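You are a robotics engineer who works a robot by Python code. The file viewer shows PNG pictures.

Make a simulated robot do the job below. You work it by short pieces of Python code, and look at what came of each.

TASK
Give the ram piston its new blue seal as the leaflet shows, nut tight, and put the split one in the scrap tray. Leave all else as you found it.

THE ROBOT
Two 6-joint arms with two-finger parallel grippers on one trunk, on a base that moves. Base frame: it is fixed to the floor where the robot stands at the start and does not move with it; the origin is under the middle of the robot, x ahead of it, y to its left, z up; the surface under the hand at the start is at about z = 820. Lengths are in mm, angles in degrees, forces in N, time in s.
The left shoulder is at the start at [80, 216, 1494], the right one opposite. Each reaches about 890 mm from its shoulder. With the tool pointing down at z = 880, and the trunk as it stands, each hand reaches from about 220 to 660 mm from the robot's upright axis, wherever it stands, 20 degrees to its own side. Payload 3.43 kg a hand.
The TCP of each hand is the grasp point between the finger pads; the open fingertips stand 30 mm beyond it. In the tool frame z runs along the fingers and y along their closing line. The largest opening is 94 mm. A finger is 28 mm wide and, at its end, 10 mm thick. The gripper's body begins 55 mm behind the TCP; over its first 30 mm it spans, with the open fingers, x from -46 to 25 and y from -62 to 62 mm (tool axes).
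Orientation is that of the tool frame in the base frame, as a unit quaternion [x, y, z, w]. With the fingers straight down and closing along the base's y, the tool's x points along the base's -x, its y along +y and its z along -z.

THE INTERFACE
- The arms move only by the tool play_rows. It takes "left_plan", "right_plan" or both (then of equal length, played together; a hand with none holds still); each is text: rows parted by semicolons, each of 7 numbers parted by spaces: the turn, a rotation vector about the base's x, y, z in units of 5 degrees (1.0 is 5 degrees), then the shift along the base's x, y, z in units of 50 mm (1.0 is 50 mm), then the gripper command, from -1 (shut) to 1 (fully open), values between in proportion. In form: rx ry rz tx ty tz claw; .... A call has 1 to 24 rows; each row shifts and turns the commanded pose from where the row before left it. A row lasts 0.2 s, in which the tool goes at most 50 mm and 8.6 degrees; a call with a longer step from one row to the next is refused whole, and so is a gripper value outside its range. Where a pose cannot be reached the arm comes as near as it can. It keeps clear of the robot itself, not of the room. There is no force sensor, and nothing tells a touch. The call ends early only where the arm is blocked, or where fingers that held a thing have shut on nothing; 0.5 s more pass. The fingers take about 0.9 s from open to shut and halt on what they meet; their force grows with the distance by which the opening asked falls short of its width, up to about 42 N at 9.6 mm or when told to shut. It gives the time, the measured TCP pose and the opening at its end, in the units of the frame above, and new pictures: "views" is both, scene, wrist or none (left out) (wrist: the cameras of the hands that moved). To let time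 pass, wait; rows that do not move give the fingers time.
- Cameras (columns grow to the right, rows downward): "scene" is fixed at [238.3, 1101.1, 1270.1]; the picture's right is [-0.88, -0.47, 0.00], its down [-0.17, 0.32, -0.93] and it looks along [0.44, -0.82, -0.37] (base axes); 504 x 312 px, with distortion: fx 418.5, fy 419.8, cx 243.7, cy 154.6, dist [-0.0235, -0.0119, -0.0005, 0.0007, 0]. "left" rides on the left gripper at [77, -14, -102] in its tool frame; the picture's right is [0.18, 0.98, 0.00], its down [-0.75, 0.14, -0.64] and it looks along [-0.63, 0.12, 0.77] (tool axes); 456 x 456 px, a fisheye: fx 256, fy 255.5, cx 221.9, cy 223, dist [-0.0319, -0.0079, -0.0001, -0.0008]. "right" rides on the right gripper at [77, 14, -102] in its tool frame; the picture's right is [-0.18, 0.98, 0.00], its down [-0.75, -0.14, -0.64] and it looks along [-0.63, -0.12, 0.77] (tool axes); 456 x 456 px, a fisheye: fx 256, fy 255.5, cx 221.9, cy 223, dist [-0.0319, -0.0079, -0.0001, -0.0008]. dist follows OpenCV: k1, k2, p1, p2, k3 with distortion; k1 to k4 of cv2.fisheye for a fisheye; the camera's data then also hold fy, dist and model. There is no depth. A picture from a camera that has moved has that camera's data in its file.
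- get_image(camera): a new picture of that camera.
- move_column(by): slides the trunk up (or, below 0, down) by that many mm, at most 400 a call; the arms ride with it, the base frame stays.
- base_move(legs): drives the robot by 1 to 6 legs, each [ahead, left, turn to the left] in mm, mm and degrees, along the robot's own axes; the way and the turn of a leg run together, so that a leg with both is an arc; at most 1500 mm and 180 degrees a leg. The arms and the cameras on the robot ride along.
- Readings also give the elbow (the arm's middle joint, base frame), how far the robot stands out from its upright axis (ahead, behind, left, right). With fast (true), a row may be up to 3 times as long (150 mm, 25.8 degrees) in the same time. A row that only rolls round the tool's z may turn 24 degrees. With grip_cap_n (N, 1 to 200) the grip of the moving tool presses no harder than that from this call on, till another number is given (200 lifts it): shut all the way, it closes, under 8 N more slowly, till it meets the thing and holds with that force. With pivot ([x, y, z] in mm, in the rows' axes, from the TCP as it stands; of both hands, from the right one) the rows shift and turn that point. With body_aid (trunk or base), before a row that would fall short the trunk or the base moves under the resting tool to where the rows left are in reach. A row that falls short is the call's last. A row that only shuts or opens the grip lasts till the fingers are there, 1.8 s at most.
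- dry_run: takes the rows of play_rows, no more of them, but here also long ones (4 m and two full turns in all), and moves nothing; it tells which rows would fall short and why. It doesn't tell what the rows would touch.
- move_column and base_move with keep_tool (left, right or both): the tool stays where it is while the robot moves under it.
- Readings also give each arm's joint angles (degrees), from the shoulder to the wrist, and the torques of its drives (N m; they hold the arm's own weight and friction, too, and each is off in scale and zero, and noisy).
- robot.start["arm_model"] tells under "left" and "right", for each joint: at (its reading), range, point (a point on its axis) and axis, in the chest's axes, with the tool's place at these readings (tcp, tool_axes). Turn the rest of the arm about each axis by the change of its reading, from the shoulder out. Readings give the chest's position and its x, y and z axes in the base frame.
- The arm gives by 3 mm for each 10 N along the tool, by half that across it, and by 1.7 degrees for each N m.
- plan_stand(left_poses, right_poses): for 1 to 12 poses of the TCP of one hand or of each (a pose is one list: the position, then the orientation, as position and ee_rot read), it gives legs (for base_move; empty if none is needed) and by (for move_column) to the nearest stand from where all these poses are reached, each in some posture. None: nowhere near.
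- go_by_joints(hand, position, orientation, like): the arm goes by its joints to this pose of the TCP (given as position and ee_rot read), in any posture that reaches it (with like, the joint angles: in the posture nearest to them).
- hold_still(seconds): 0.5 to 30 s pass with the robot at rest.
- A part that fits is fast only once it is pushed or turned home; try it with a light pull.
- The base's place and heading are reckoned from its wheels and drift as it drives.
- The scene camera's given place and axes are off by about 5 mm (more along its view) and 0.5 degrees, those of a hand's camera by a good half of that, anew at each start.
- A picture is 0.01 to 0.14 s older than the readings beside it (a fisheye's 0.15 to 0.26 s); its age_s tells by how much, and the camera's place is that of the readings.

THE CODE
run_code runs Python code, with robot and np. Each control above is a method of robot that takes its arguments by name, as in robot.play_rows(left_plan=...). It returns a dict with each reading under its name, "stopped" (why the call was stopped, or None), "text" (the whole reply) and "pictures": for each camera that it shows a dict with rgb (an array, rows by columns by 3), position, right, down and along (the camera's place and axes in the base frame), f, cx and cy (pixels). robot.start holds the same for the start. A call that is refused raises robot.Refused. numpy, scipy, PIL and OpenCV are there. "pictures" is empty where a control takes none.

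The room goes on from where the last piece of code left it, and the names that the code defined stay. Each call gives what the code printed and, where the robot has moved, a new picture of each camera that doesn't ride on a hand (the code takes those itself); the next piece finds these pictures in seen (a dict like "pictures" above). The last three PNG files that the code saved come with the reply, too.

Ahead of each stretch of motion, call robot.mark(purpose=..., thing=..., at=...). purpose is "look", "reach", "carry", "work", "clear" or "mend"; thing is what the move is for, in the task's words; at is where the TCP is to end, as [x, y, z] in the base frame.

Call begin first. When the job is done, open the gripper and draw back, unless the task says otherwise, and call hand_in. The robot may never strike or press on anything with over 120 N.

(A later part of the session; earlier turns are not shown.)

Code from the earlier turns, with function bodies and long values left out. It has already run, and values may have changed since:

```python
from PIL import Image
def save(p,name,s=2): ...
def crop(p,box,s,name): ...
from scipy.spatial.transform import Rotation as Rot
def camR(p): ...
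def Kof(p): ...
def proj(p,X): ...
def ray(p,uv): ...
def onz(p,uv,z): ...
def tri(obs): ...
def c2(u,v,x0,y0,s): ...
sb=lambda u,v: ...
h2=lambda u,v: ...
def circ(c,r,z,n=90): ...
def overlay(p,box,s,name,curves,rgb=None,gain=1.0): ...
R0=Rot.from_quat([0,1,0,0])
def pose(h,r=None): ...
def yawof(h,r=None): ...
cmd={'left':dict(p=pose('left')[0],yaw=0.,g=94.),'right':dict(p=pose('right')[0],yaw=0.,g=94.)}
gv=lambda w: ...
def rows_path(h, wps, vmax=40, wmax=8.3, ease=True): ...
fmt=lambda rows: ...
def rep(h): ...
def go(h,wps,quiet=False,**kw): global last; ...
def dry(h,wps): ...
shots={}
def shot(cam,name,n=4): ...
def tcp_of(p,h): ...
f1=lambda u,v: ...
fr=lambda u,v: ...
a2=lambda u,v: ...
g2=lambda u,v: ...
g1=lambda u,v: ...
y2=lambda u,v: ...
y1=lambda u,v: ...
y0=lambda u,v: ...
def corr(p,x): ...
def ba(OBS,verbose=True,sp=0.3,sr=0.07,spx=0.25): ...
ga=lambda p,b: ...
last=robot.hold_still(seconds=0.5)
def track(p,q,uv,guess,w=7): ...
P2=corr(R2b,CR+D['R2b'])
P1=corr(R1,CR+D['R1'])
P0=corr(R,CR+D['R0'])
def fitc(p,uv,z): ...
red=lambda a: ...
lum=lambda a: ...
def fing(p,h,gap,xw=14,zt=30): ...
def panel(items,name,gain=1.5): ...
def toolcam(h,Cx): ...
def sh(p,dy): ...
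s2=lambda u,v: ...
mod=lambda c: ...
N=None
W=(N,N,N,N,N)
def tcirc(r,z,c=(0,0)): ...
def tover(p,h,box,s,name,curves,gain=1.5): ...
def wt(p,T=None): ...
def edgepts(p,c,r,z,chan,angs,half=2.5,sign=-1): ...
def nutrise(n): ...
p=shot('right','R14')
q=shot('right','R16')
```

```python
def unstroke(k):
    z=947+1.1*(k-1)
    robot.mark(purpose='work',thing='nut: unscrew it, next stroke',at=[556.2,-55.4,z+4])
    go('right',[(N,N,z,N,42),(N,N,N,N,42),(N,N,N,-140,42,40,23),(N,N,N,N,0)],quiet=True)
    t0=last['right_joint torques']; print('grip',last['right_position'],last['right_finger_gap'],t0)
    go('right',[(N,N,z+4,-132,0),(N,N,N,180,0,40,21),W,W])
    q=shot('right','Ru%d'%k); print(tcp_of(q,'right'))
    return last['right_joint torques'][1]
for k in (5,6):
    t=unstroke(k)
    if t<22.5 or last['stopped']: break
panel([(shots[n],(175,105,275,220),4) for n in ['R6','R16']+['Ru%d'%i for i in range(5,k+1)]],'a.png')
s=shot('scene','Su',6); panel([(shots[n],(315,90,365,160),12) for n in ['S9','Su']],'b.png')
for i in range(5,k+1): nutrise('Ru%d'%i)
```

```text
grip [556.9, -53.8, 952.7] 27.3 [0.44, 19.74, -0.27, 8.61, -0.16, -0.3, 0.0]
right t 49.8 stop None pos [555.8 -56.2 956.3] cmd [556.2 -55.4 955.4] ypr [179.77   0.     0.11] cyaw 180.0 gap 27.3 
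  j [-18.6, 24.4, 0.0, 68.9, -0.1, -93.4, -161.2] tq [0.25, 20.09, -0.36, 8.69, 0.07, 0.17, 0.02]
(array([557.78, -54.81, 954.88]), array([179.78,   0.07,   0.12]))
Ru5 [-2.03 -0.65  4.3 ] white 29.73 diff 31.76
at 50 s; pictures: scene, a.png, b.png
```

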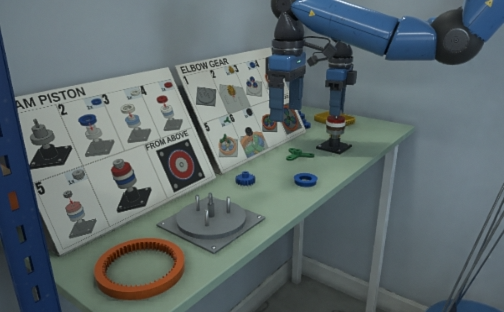

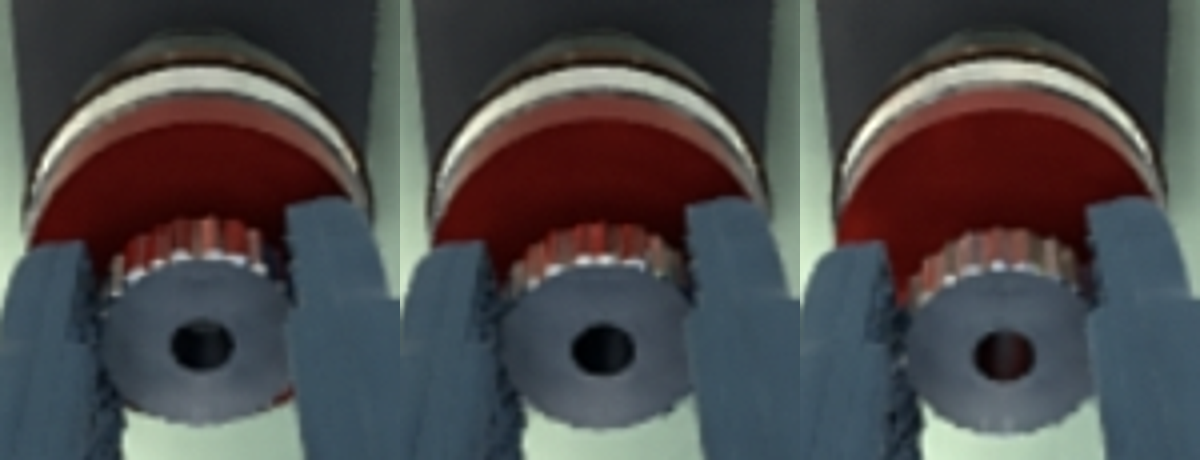

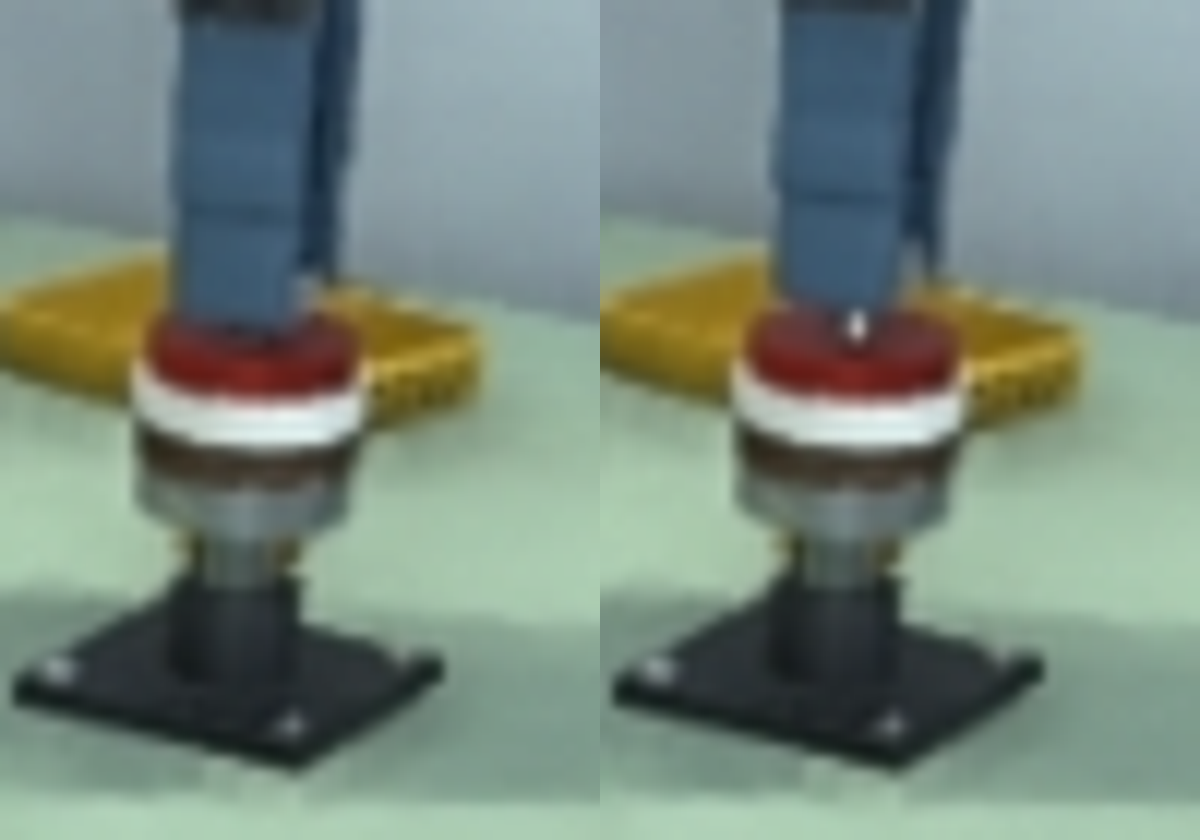

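```python
print('wall foot',onz(P0,[h2(316,20),h2(318,120)],0))
print('table',onz(P0,[h2(86,188),h2(300,133),h2(500,125),h2(800,180),h2(170,470)],820))
print('tray rim',tri([(P0,y0(150,236)),(P1,y1(268,530)),(P2,h2(745,368))]))
print('tray',onz(P2,[h2(745,368),h2(775,443),h2(884,367),h2(872,284)],840))
dry('right',[(N,N,975,N,0),(455,-292,900,180,0),(N,N,849,N,0),(N,N,900,N,0),(463,-222,850,105,0),(475,-152,850,105,0),(610,-295,900,70,0),(610,-295,853,70,0)])
dry('left',[(548,205,850,0,94),(548,205,960,0,94),(556,-55,960,-75,94),(556,-55,908,-75,94)])
```

```text
wall foot [[ 145.55 -349.49    0.  ]
 [ 386.85 -398.8     0.  ]]
table [[ 370.23 -385.12  820.  ]
 [ 397.62 -219.08  820.  ]
 [ 419.64 -102.35  820.  ]
 [ 459.86  114.25  820.  ]
 [ 634.32 -438.07  820.  ]]
tray rim (array([ 592.96, -244.76,  843.06]), [array([0.14, 0.58]), array([-1.2,  0.5]), array([-0.46, -1.27])])
tray [[ 591.73 -249.85  840.  ]
 [ 564.53 -328.33  840.  ]
 [ 675.32 -370.21  840.  ]
 [ 704.78 -294.81  840.  ]]
right hand would fall short: row 2, 3, 4, 5, 9 (row 2: joint 6 at its end (1 is at the shoulder); short by 145.0 mm and 0.0 degrees; the last pose is in reach with the trunk moved by -100.0 mm; with body_aid the robot looks for a place from which the rows are in reach)
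left hand would fall short: row 4, 5 (row 4: the arm would meet the other arm; short by 80.0 mm and 23.0 degrees; no clear posture reaches the last pose from here; it does with the base 0.0 mm ahead and -100.0 to the left; with body_aid the robot looks for a place from which the rows are in reach)
at 50 s; pictures: scene
```

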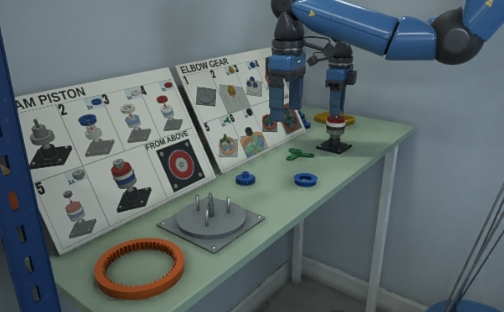

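```python
NUT=(455,-292)
robot.mark(purpose='carry',thing='nut, to the bench',at=[455,-292,850])
go('right',[(N,N,962,N,0,7),(N,N,974,N,0,12),(530,-115,972,172,0,33),(462,-275,890,152,0,42),(455,-292,868,150,0,30),(N,N,856,N,0,12),(N,N,850,N,0,4),W,W])
q=shot('right','N1'); print(tcp_of(q,'right')); save(q,'a.png')
s=shot('scene','SN1',6); crop(np.clip(s['rgb']*1.4,0,255).astype(np.uint8),(305,85,425,160),10,'b.png')
```

```text
right t 52.9 stop None pos [ 455.1 -291.6  853.7] cmd [ 455. -292.  850.] ypr [149.87   0.11  -0.03] cyaw 150.0 gap 27.3 
  j [11.4, 5.6, 0.0, 76.9, 0.0, -82.4, -161.1] tq [0.03, 10.25, -0.45, 6.59, 0.19, 0.41, 0.02]
(array([ 454.7 , -291.25,  852.69]), array([149.71,   0.21,   0.08]))
at 53 s; pictures: scene, a.png, b.png
```

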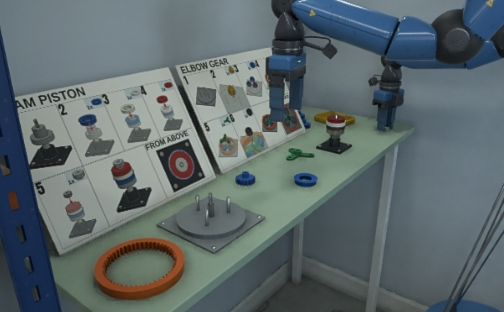

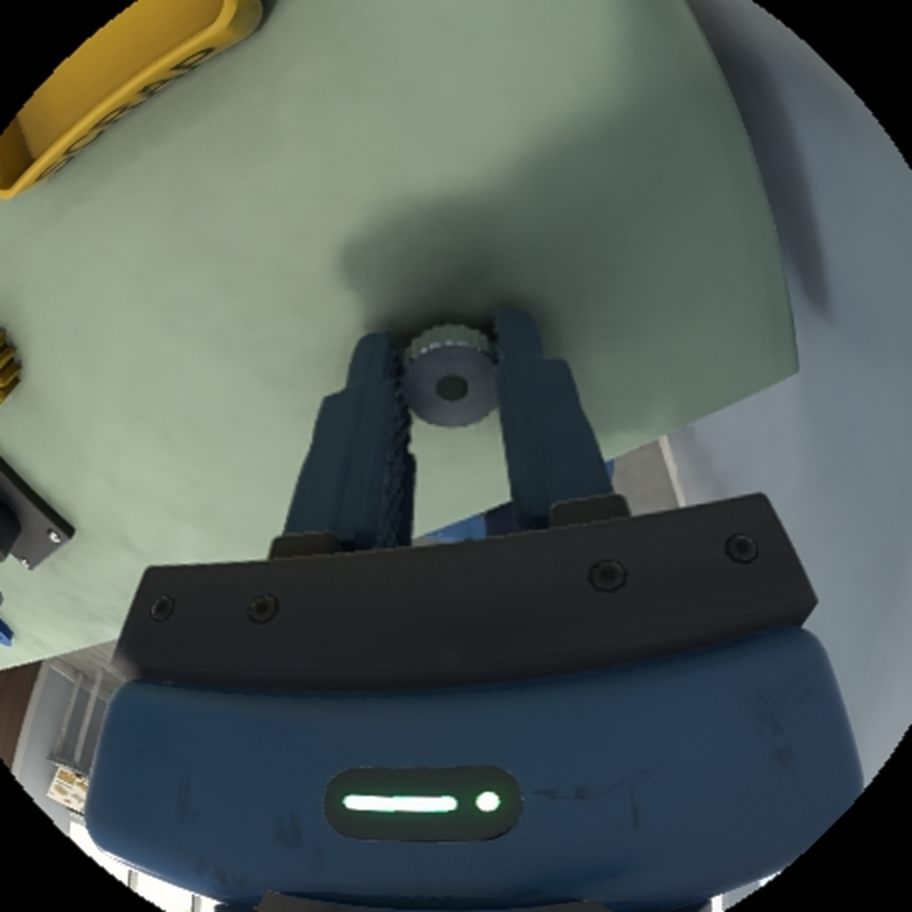

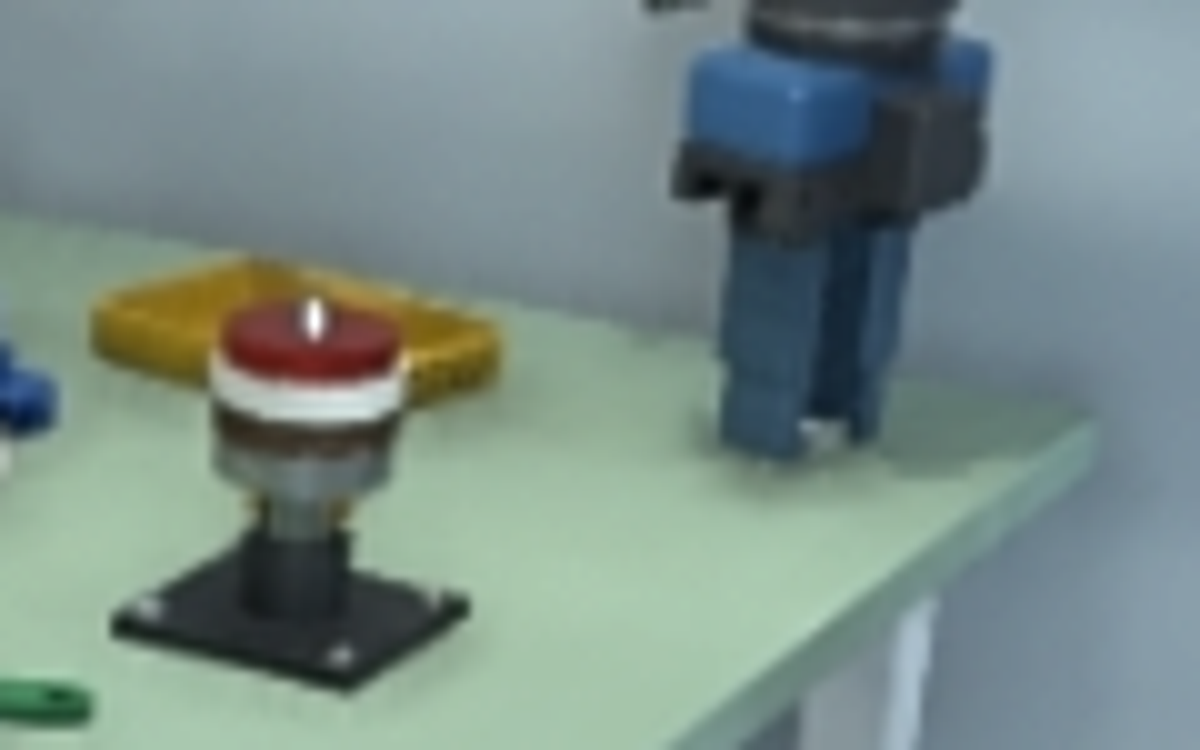

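```python
robot.mark(purpose='clear',thing='nut, left on the bench',at=[455,-292,880])
go('right',[(N,N,852,N,0),(N,N,N,N,46),W])
q=shot('right','N2'); print(tcp_of(q,'right'))
panel([(shots[n],(175,135,275,230),6) for n in ['N1','N2']],'a.png',gain=2)
for n in ('N1','N2'):
    q=wt(shots[n]); print(fitc(q,edgepts(q,(-2,-.5),4.4,17,lambda a:a[...,2],np.arange(0,360,10),2,1),17))
```

```text
right t 54.0 stop None pos [ 455.2 -291.7  854.2] cmd [ 455. -292.  852.] ypr [149.87   0.11  -0.03] cyaw 150.0 gap 46.2 
  j [11.5, 5.6, 0.0, 76.9, -0.1, -82.4, -161.2] tq [0.45, 12.34, -0.25, 8.68, 0.14, 0.1, 0.01]
(array([ 457.24, -292.39,  853.31]), array([149.68,   0.19,   0.14]))
(array([-2.06, -0.69,  4.4 ]), np.float64(0.10645947989904143))
(array([-2.57, -0.86,  4.43]), np.float64(0.05643193952352135))
at 54 s; pictures: scene, a.png
```

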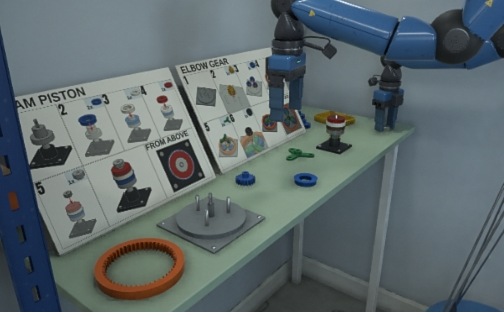

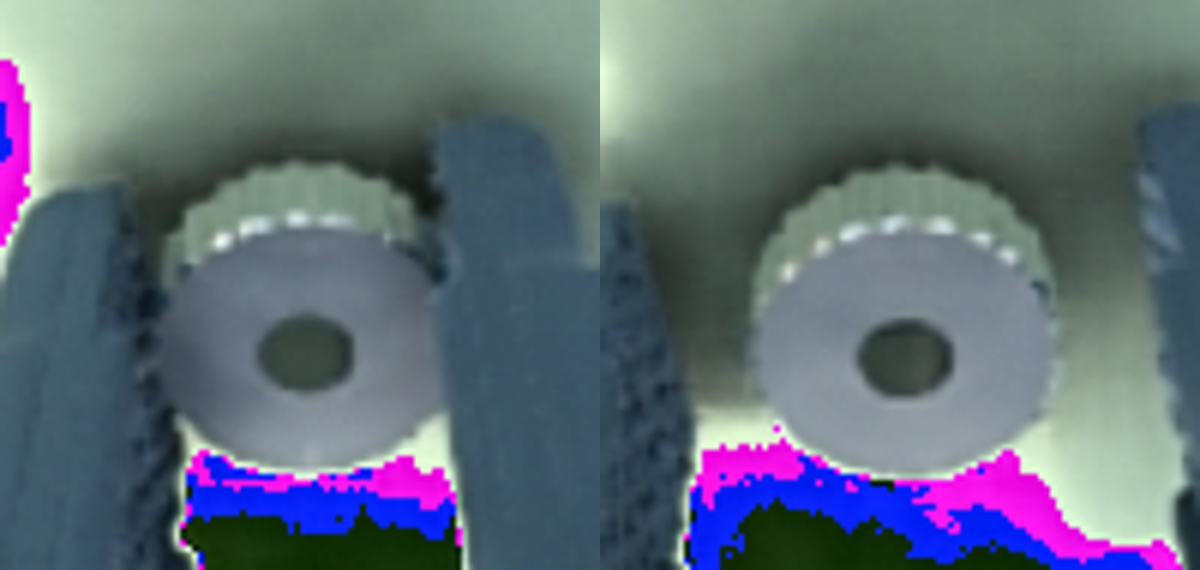

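```python
def panel(items,name,gain=1.5):
    ims_=[]
    for p_,box,s in items:
        im=Image.fromarray(np.clip(p_['rgb']*float(gain),0,255).astype(np.uint8)).crop(box); ims_.append(np.array(im.resize((im.width*s,im.height*s),Image.BICUBIC)))
    Image.fromarray(np.hstack(ims_)).save(name)
robot.mark(purpose='reach',thing='red cap on the piston',at=[556.2,-55.4,938])
go('right',[(N,N,875,148,72,25),(520,-135,968,118,72,45),(552,-64,972,108,72,40),(556.2,-55.4,958,105,72,20),(N,N,938,N,72,10),W,W])
q=shot('right','C1'); print(tcp_of(q,'right'))
tover(q,'right',(130,110,320,250),6,'a.png',[tcirc(26,21),tcirc(4,21),tcirc(28,32),tcirc(28,42.5)])
s=shot('scene','SC1',6); panel([(s,(310,90,365,160),16)],'b.png')
```

```text
right t 56.8 stop None pos [558.  -55.6 939.2] cmd [556.2 -55.4 938. ] ypr [104.86   0.09  -0.07] cyaw 105.0 gap 72.4 
  j [-18.6, 24.8, 0.0, 65.4, -0.1, -90.1, -86.2] tq [0.49, 18.91, -0.16, 8.58, 0.13, 0.12, -0.02]
(array([558.69, -54.15, 938.97]), array([104.79,   0.2 ,  -0.16]))
at 57 s; pictures: scene, a.png, b.png
```

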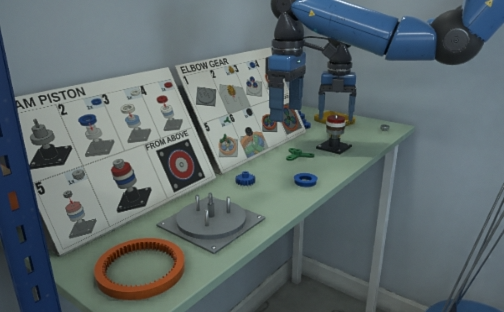

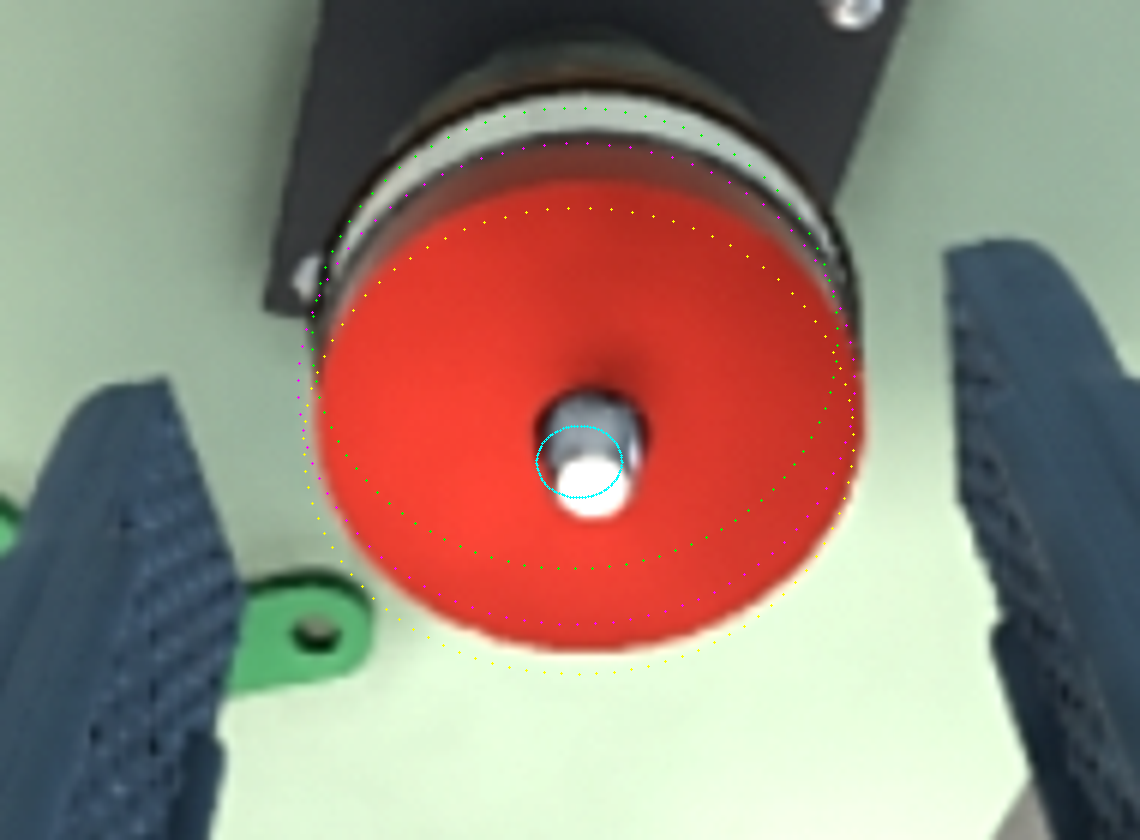

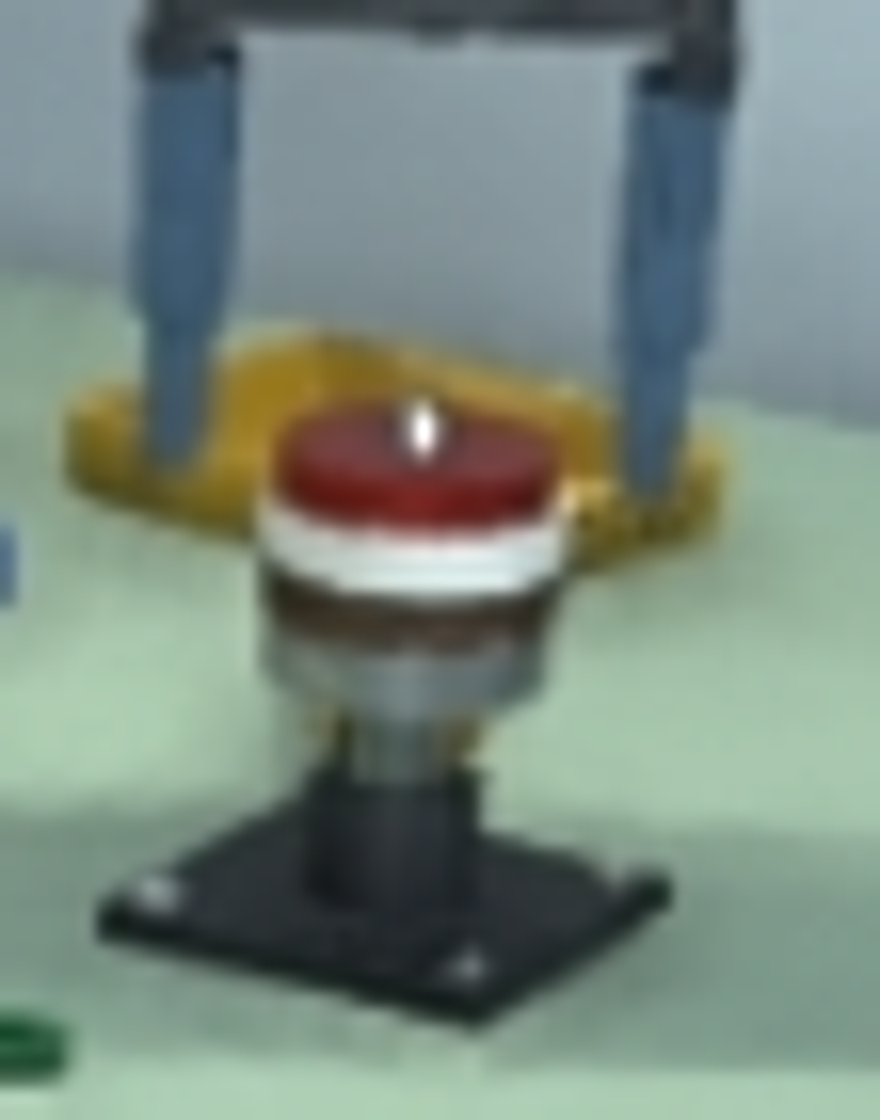

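```python
q=wt(shots['C1'])
uv=edgepts(q,(1.5,1),26,23,lambda a:a[...,0]-a[...,1],np.arange(0,360,4),2,-1)
for z in (21,22,23,24,25): print(z,fitc(q,uv,z))
uv=edgepts(q,(1.5,1),3.3,13,lum,np.arange(0,360,15),1.5,-1)
for z in (11,12,13,14,15): print(z,fitc(q,uv,z))
save(q,'a.png')
```

```text
21 (array([ 2.52,  1.54, 25.76]), np.float64(0.05977378671582053))
22 (array([ 1.93,  1.46, 25.97]), np.float64(0.06026075313151098))
23 (array([ 1.33,  1.38, 26.18]), np.float64(0.060747724506416904))
24 (array([ 0.73,  1.3 , 26.39]), np.float64(0.061234700993096455))
25 (array([ 0.14,  1.23, 26.6 ]), np.float64(0.06172168254079097))
11 (array([3.35, 1.59, 3.01]), np.float64(0.07641224749637597))
12 (array([2.71, 1.5 , 3.04]), np.float64(0.07708998354885085))
13 (array([2.07, 1.42, 3.06]), np.float64(0.0777677273375045))
14 (array([1.42, 1.33, 3.09]), np.float64(0.07844547330941634))
15 (array([0.78, 1.25, 3.12]), np.float64(0.07912322722143963))
at 57 s; pictures: a.png
```

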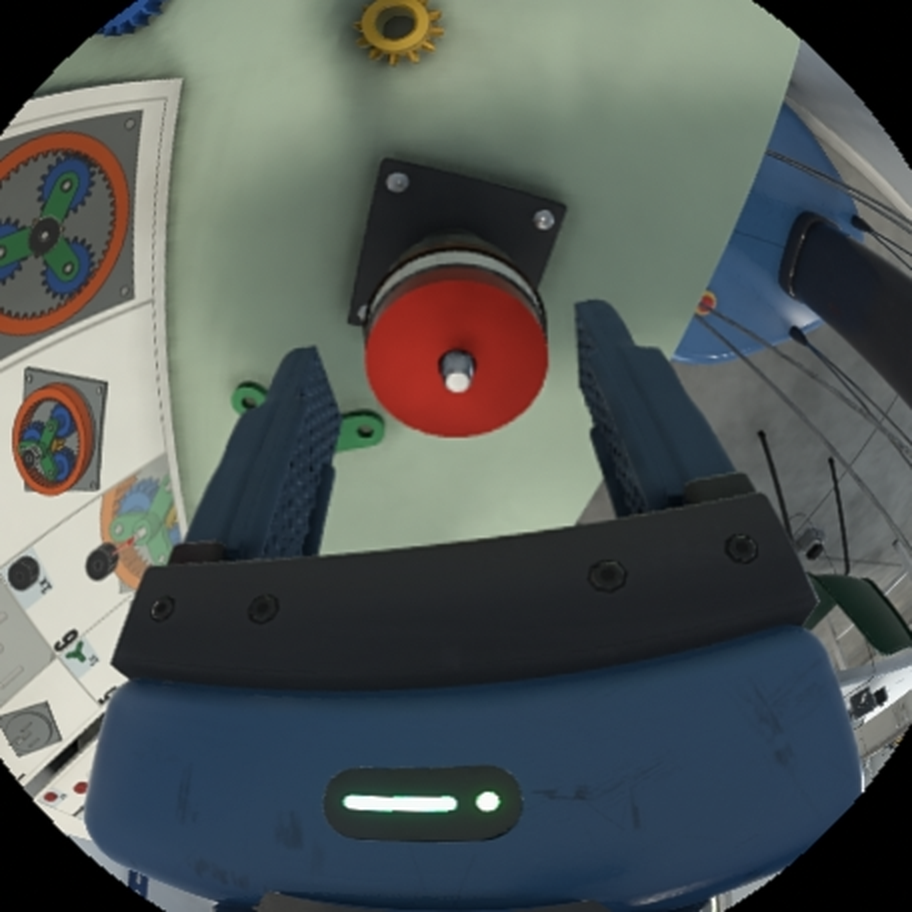

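```python
def t2w(h,v,yaw=None):
    yaw=cmd[h]['yaw'] if yaw is None else yaw
    return (Rot.from_euler('z',yaw,degrees=True)*R0).apply([v[0],v[1],0])[:2]
robot.mark(purpose='reach',thing='red cap on the piston',at=[554.6,-57.3,936.7])
go('right',[(554.6,-57.3,936.7,N,64),(N,N,N,N,0)],grip_cap_n=25)
q=shot('right','C2'); print(tcp_of(q,'right')); q=wt(q)
print(fitc(q,edgepts(q,(0,-.6),26,21,red,np.r_[-50:50:4,130:230:4],2,-1),21))
robot.mark(purpose='carry',thing='red cap, to the bench',at=[462,-222,853])
go('right',[(N,N,945,N,0,5),(N,N,968,N,0,12),W])
q=shot('right','C3'); print(tcp_of(q,'right')); q=wt(q)
panel([(shots[n],(150,100,300,250),4) for n in ['C2','C3']],'a.png',1.2)
s=shot('scene','SC3',6); panel([(s,(310,90,365,160),12)],'b.png')
print(fitc(q,edgepts(q,(0,-.6),26,21,red,np.r_[-50:50:4,130:230:4],2,-1),21))
```

```text
right t 58.3 stop None pos [554.7 -58.  938.5] cmd [554.6 -57.3 936.7] ypr [104.86   0.09  -0.07] cyaw 105.0 gap 50.9 
  j [-18.5, 24.2, 0.0, 66.2, -0.1, -90.3, -86.3] tq [0.16, 17.21, -0.39, 7.86, 0.04, -0.2, -0.01]
(array([555.16, -56.2 , 937.71]), array([104.8 ,   0.16,  -0.11]))
(array([ 0.15, -0.34, 26.06]), np.float64(0.06352958924040102))
right t 59.6 stop None pos [551.4 -57.9 970. ] cmd [554.6 -57.3 968. ] ypr [104.86   0.16   0.02] cyaw 105.0 gap 50.9 
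  j [-18.6, 23.4, 0.0, 73.1, -0.1, -96.5, -86.2] tq [0.37, 19.92, -0.37, 8.49, 0.14, 0.14, 0.02]
(array([552.73, -57.38, 969.18]), array([104.81,   0.23,   0.04]))
(array([ 0.11, -0.4 , 26.1 ]), np.float64(0.07590774773390727))
at 60 s; pictures: scene, a.png, b.png
```

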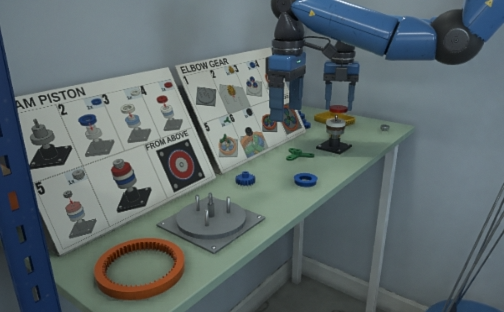

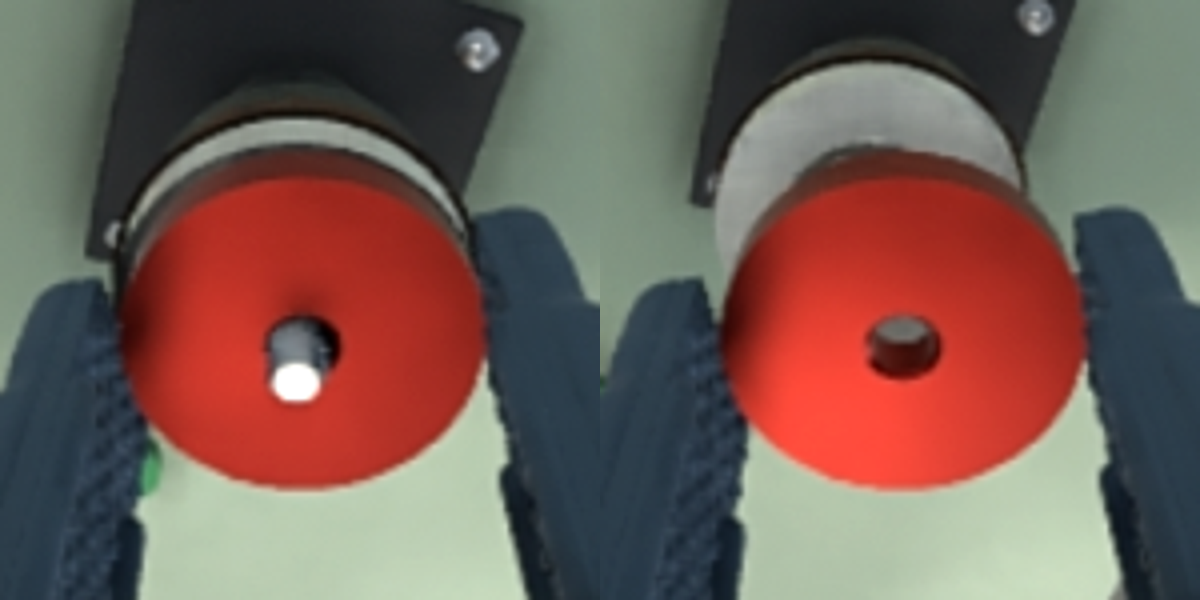

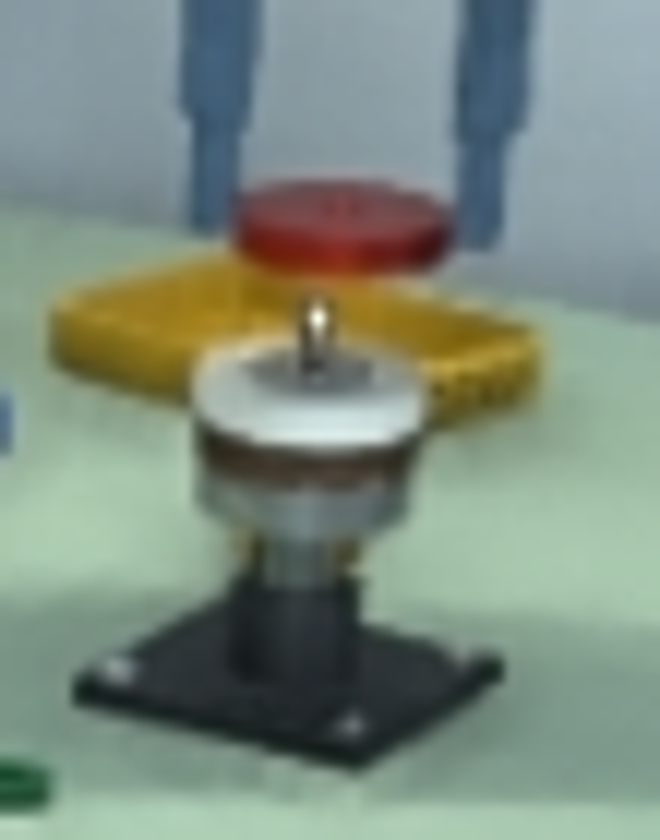

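```python
robot.mark(purpose='carry',thing='red cap, to the bench',at=[463,-222,852])
go('right',[(520,-120,962,N,0,36),(470,-210,888,N,0,42),(463,-222,868,N,0,30),(N,N,857,N,0,12),(N,N,851.5,N,0,4),W,W])
q=shot('right','C4'); print(tcp_of(q,'right')); save(q,'a.png')
```

```text
right t 62.0 stop None pos [ 463.6 -221.8  853.7] cmd [ 463.  -222.   851.5] ypr [104.86   0.18  -0.14] cyaw 105.0 gap 50.9 
  j [0.9, 5.8, 0.0, 76.8, -0.1, -82.5, -105.7] tq [0.17, 11.08, -0.25, 7.62, 0.11, 0.25, 0.04]
(array([ 463.88, -221.8 ,  853.94]), array([104.77,   0.2 ,  -0.02]))
at 62 s; pictures: scene, a.png
```

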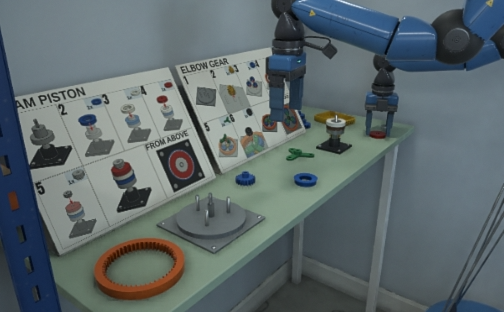

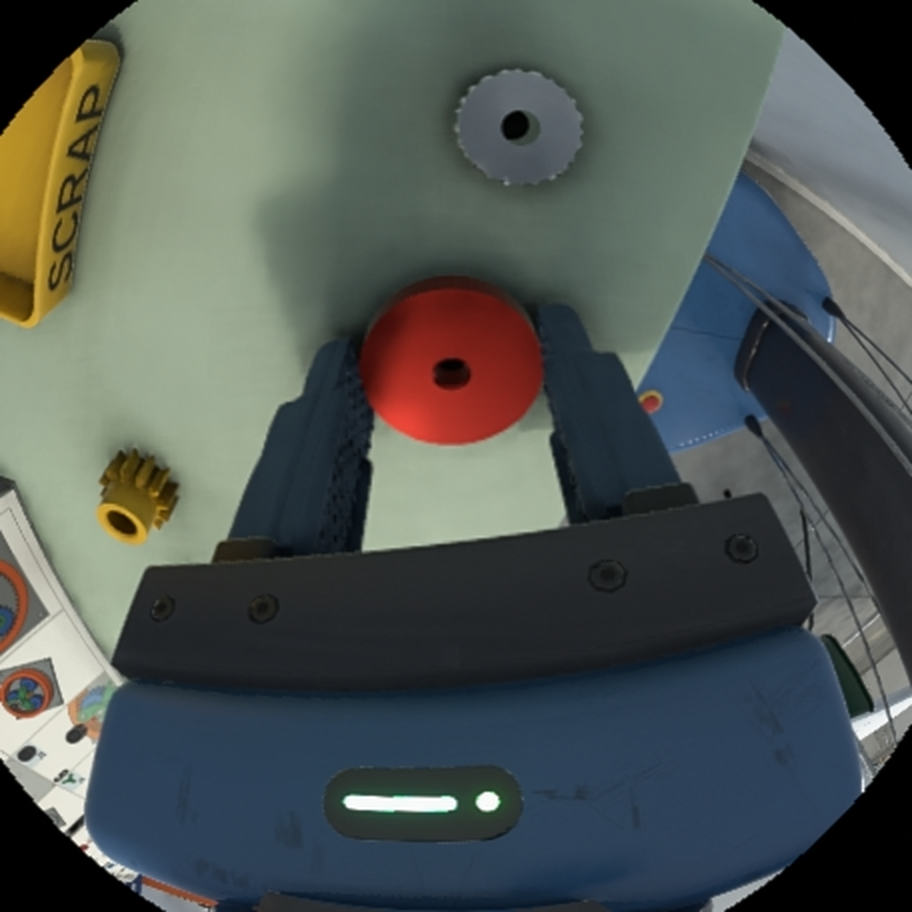

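```python
robot.mark(purpose='clear',thing='red cap, left on the bench',at=[463,-222,875])
go('right',[(N,N,N,N,72)],quiet=True)
q=shot('right','C5'); q=wt(q); print(fitc(q,edgepts(q,(0,-.6),26,21,red,np.r_[0:360:4],2,-1),21),last['right_finger_gap'])
robot.mark(purpose='reach',thing='white ring on the piston',at=[555,-56.8,926.5])
go('right',[(N,N,875,N,74,25),(515,-130,965,N,74,45),(551,-64,970,N,74,40),(555,-56.8,955,N,74,20),(N,N,926.5,N,74,11),W,W])
q=shot('right','W1'); print(tcp_of(q,'right'))
tover(q,'right',(130,110,320,250),6,'a.png',[tcirc(28,21.5),tcirc(16,21.5),tcirc(28,32),tcirc(3,1.5)],gain=1.1)
s=shot('scene','SW1',6); panel([(s,(310,90,365,160),16)],'b.png')
```

```text
(array([-0.75, -0.48, 26.41]), np.float64(0.06961532177682522)) 71.8
right t 65.5 stop None pos [555.6 -57.8 927.7] cmd [555.  -56.8 926.5] ypr [104.86   0.16   0.02] cyaw 105.0 gap 74.7 
  j [-18.4, 24.7, 0.0, 63.5, -0.1, -88.2, -86.4] tq [0.16, 19.23, -0.3, 8.91, 0.06, 0.14, -0.01]
(array([556.19, -56.25, 928.  ]), array([104.81,   0.23,  -0.05]))
at 66 s; pictures: scene, a.png, b.png
```

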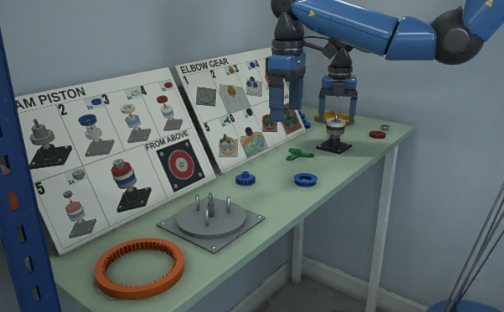

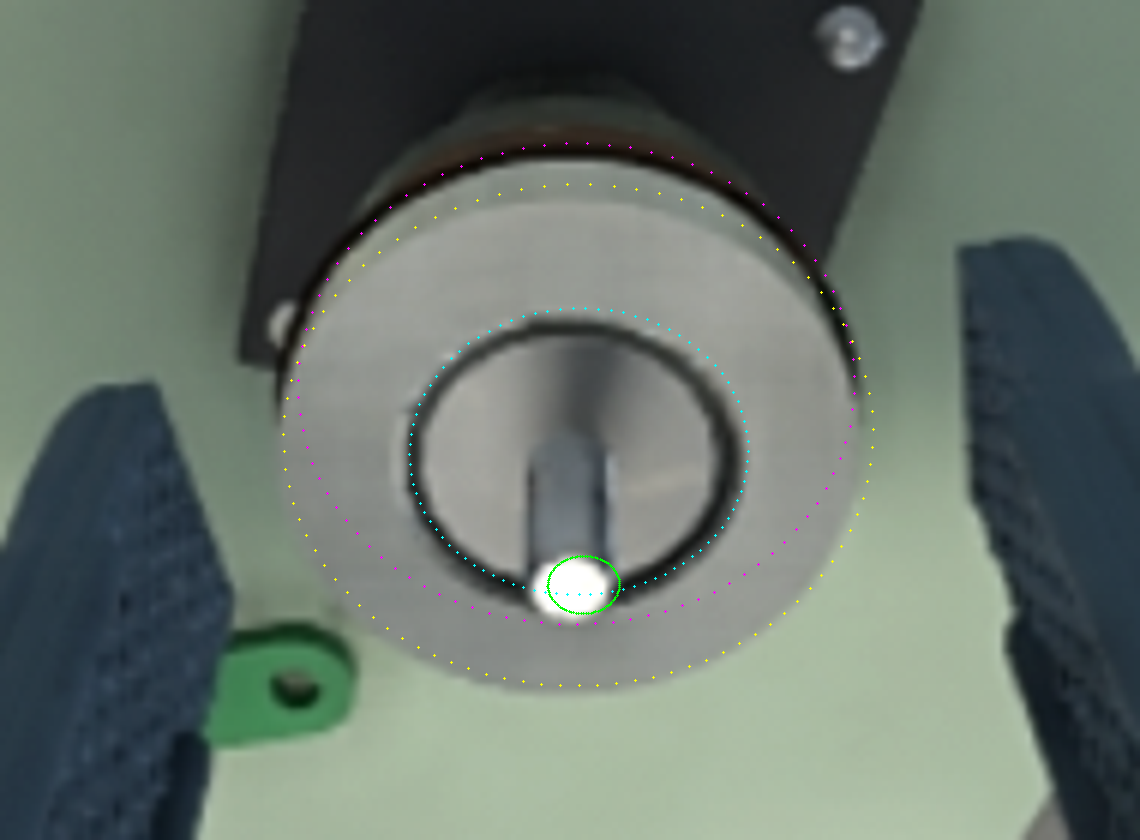

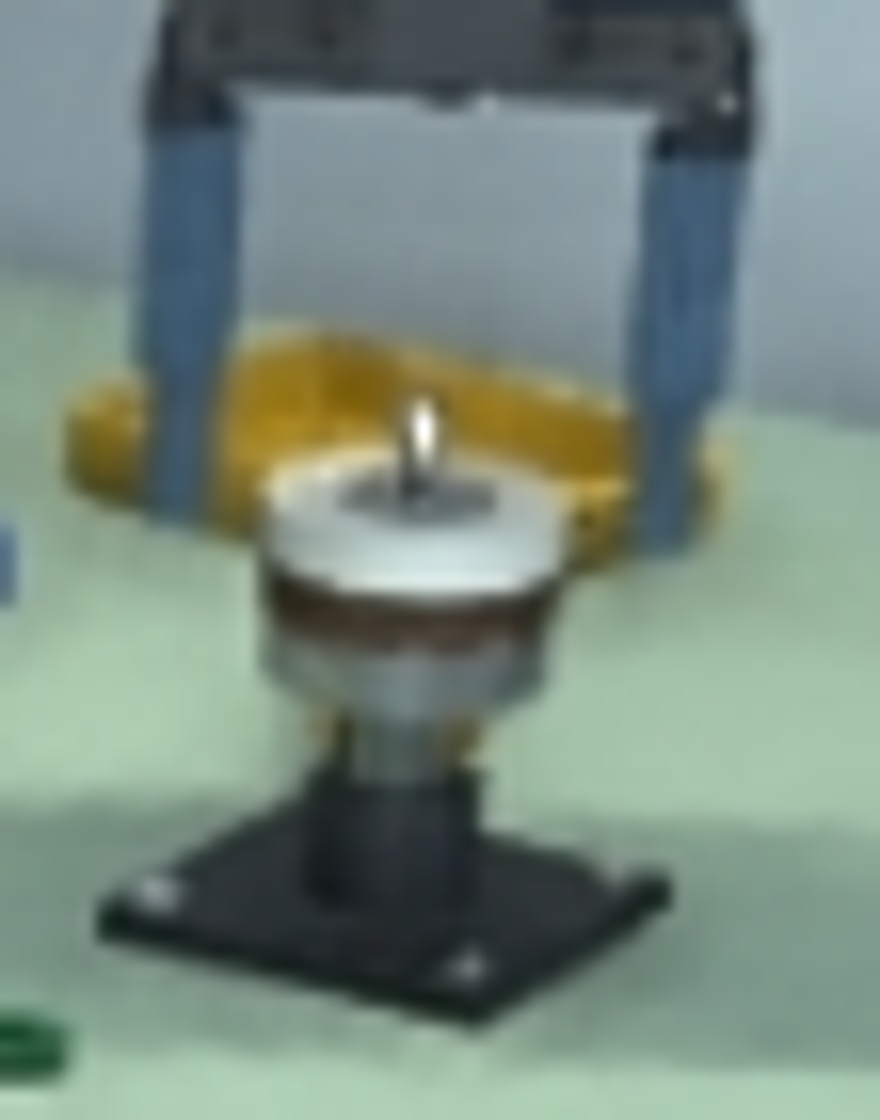

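```python
go('right',[(N,N,N,N,0)])
q=shot('right','W2')
robot.mark(purpose='carry',thing='white ring, to the bench',at=[475,-152,852])
go('right',[(555.8,-56.5,936,N,0,5),(556,-56.4,968,N,0,12),W])
q=shot('right','W3'); print(tcp_of(q,'right')); q=wt(q)
panel([(shots[n],(150,100,300,250),4) for n in ['W2','W3']],'a.png',1.2)
s=shot('scene','SW3',6); panel([(s,(310,90,365,160),12)],'b.png')
```

```text
right t 67.1 stop None pos [555.7 -58.  927.7] cmd [555.  -56.8 926.5] ypr [104.86   0.09  -0.07] cyaw 105.0 gap 54.0 
  j [-18.4, 24.5, 0.0, 63.8, -0.1, -88.2, -86.4] tq [0.37, 17.99, -0.26, 7.6, 0.16, -0.14, -0.03]
right t 68.6 stop None pos [554.5 -55.4 969.9] cmd [556.  -56.4 968. ] ypr [104.86   0.16   0.02] cyaw 105.0 gap 54.0 
  j [-18.6, 23.9, 0.0, 72.3, -0.1, -96.2, -86.2] tq [0.38, 19.84, -0.39, 8.4, 0.08, 0.14, -0.02]
(array([553.9 , -55.76, 969.18]), array([104.78,   0.16,   0.06]))
at 69 s; pictures: scene, a.png, b.png
```

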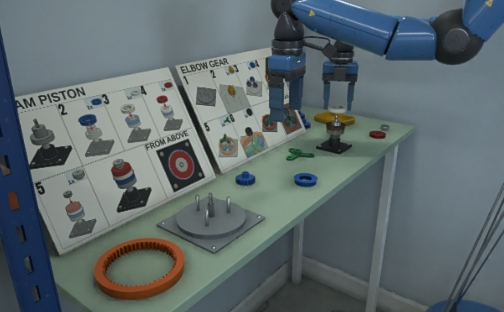

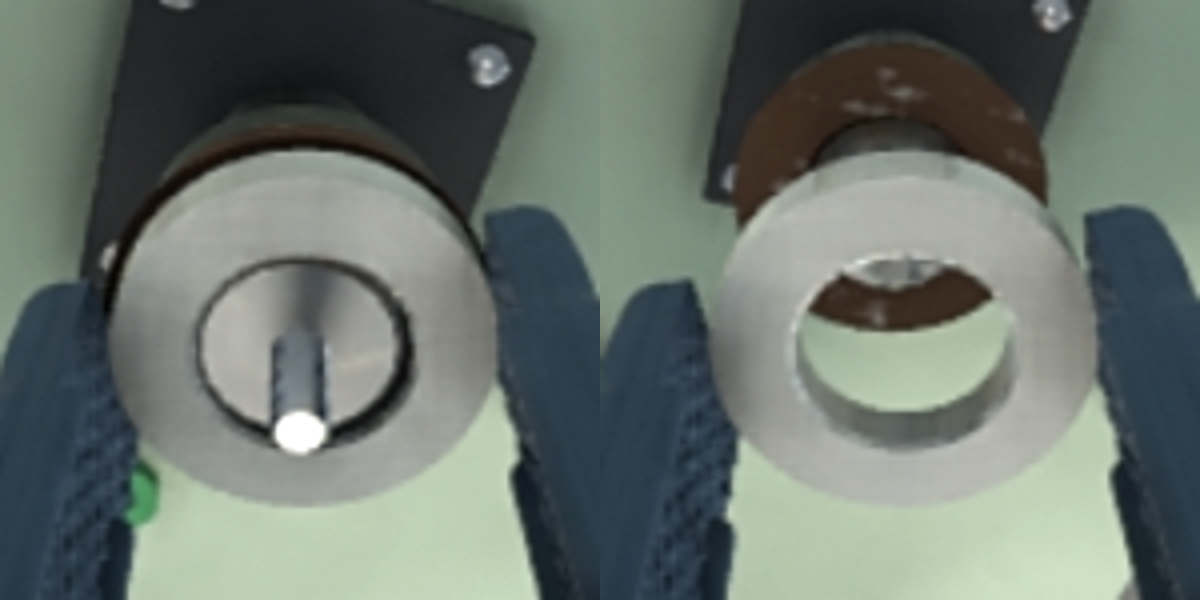

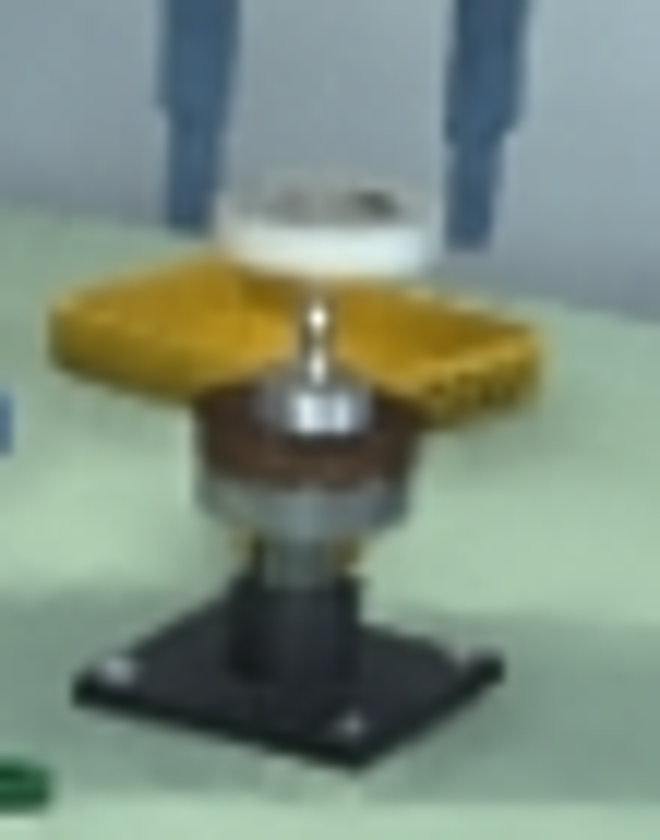

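```python
robot.mark(purpose='carry',thing='white ring, to the bench',at=[475,-152,852])
go('right',[(522,-96,966,N,0,28),(485,-140,915,N,0,40),(475,-152,872,N,0,28),(N,N,858,N,0,14),(N,N,852,N,0,4),W,W])
q=shot('right','W4'); print(tcp_of(q,'right')); save(q,'a.png')
```

```text
right t 71.3 stop None pos [ 474.3 -151.6  854. ] cmd [ 475. -152.  852.] ypr [104.86   0.     0.  ] cyaw 105.0 gap 54.0 
  j [-9.0, 8.6, 0.0, 73.2, 0.0, -81.7, -95.8] tq [0.95, 10.43, -0.38, 6.73, 0.03, 0.05, -0.02]
(array([ 475.47, -151.68,  853.23]), array([104.78,   0.12,   0.01]))
at 71 s; pictures: scene, a.png
```

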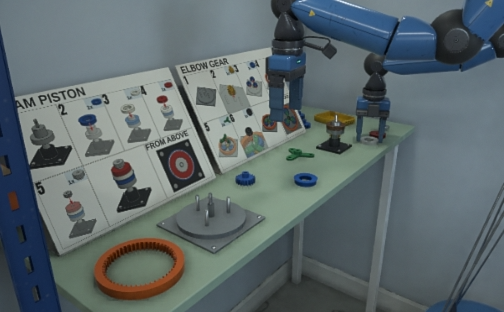

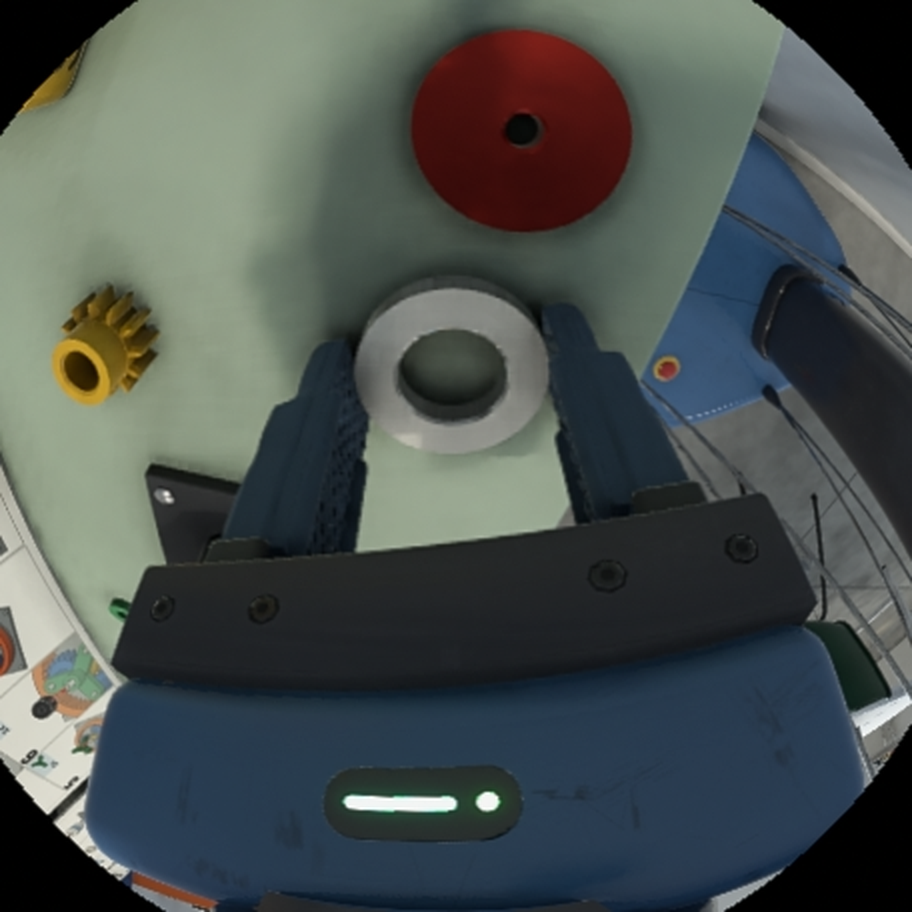

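```python
robot.mark(purpose='clear',thing='white ring, left on the bench',at=[475,-152,890])
go('right',[(N,N,N,N,76)],quiet=True)
q=shot('right','W5')
robot.mark(purpose='reach',thing='split seal on the piston',at=[555,-56.8,914.8])
go('right',[(N,N,890,N,76,20),(490,-135,952,N,76,35),(551,-64,968,N,76,35),(555,-56.8,952,N,76,20),(N,N,914.8,N,76,13),W,W])
q=shot('right','O1'); print(tcp_of(q,'right'))
tover(q,'right',(130,110,320,250),6,'a.png',[tcirc(29,20),tcirc(16,20),tcirc(14,10),tcirc(3,-10)],gain=1.1)
s=shot('scene','SO1',6); panel([(s,(310,90,400,160),12)],'b.png')
```

```text
right t 74.9 stop None pos [555.6 -57.4 914.6] cmd [555.  -56.8 914.8] ypr [104.86   0.     0.  ] cyaw 105.0 gap 75.7 
  j [-18.4, 24.9, 0.0, 60.9, 0.0, -85.8, -86.4] tq [0.11, 20.13, -0.03, 7.99, 0.08, 0.17, -0.02]
(array([557.16, -57.29, 915.2 ]), array([104.74,   0.08,  -0.02]))
at 75 s; pictures: scene, a.png, b.png
```

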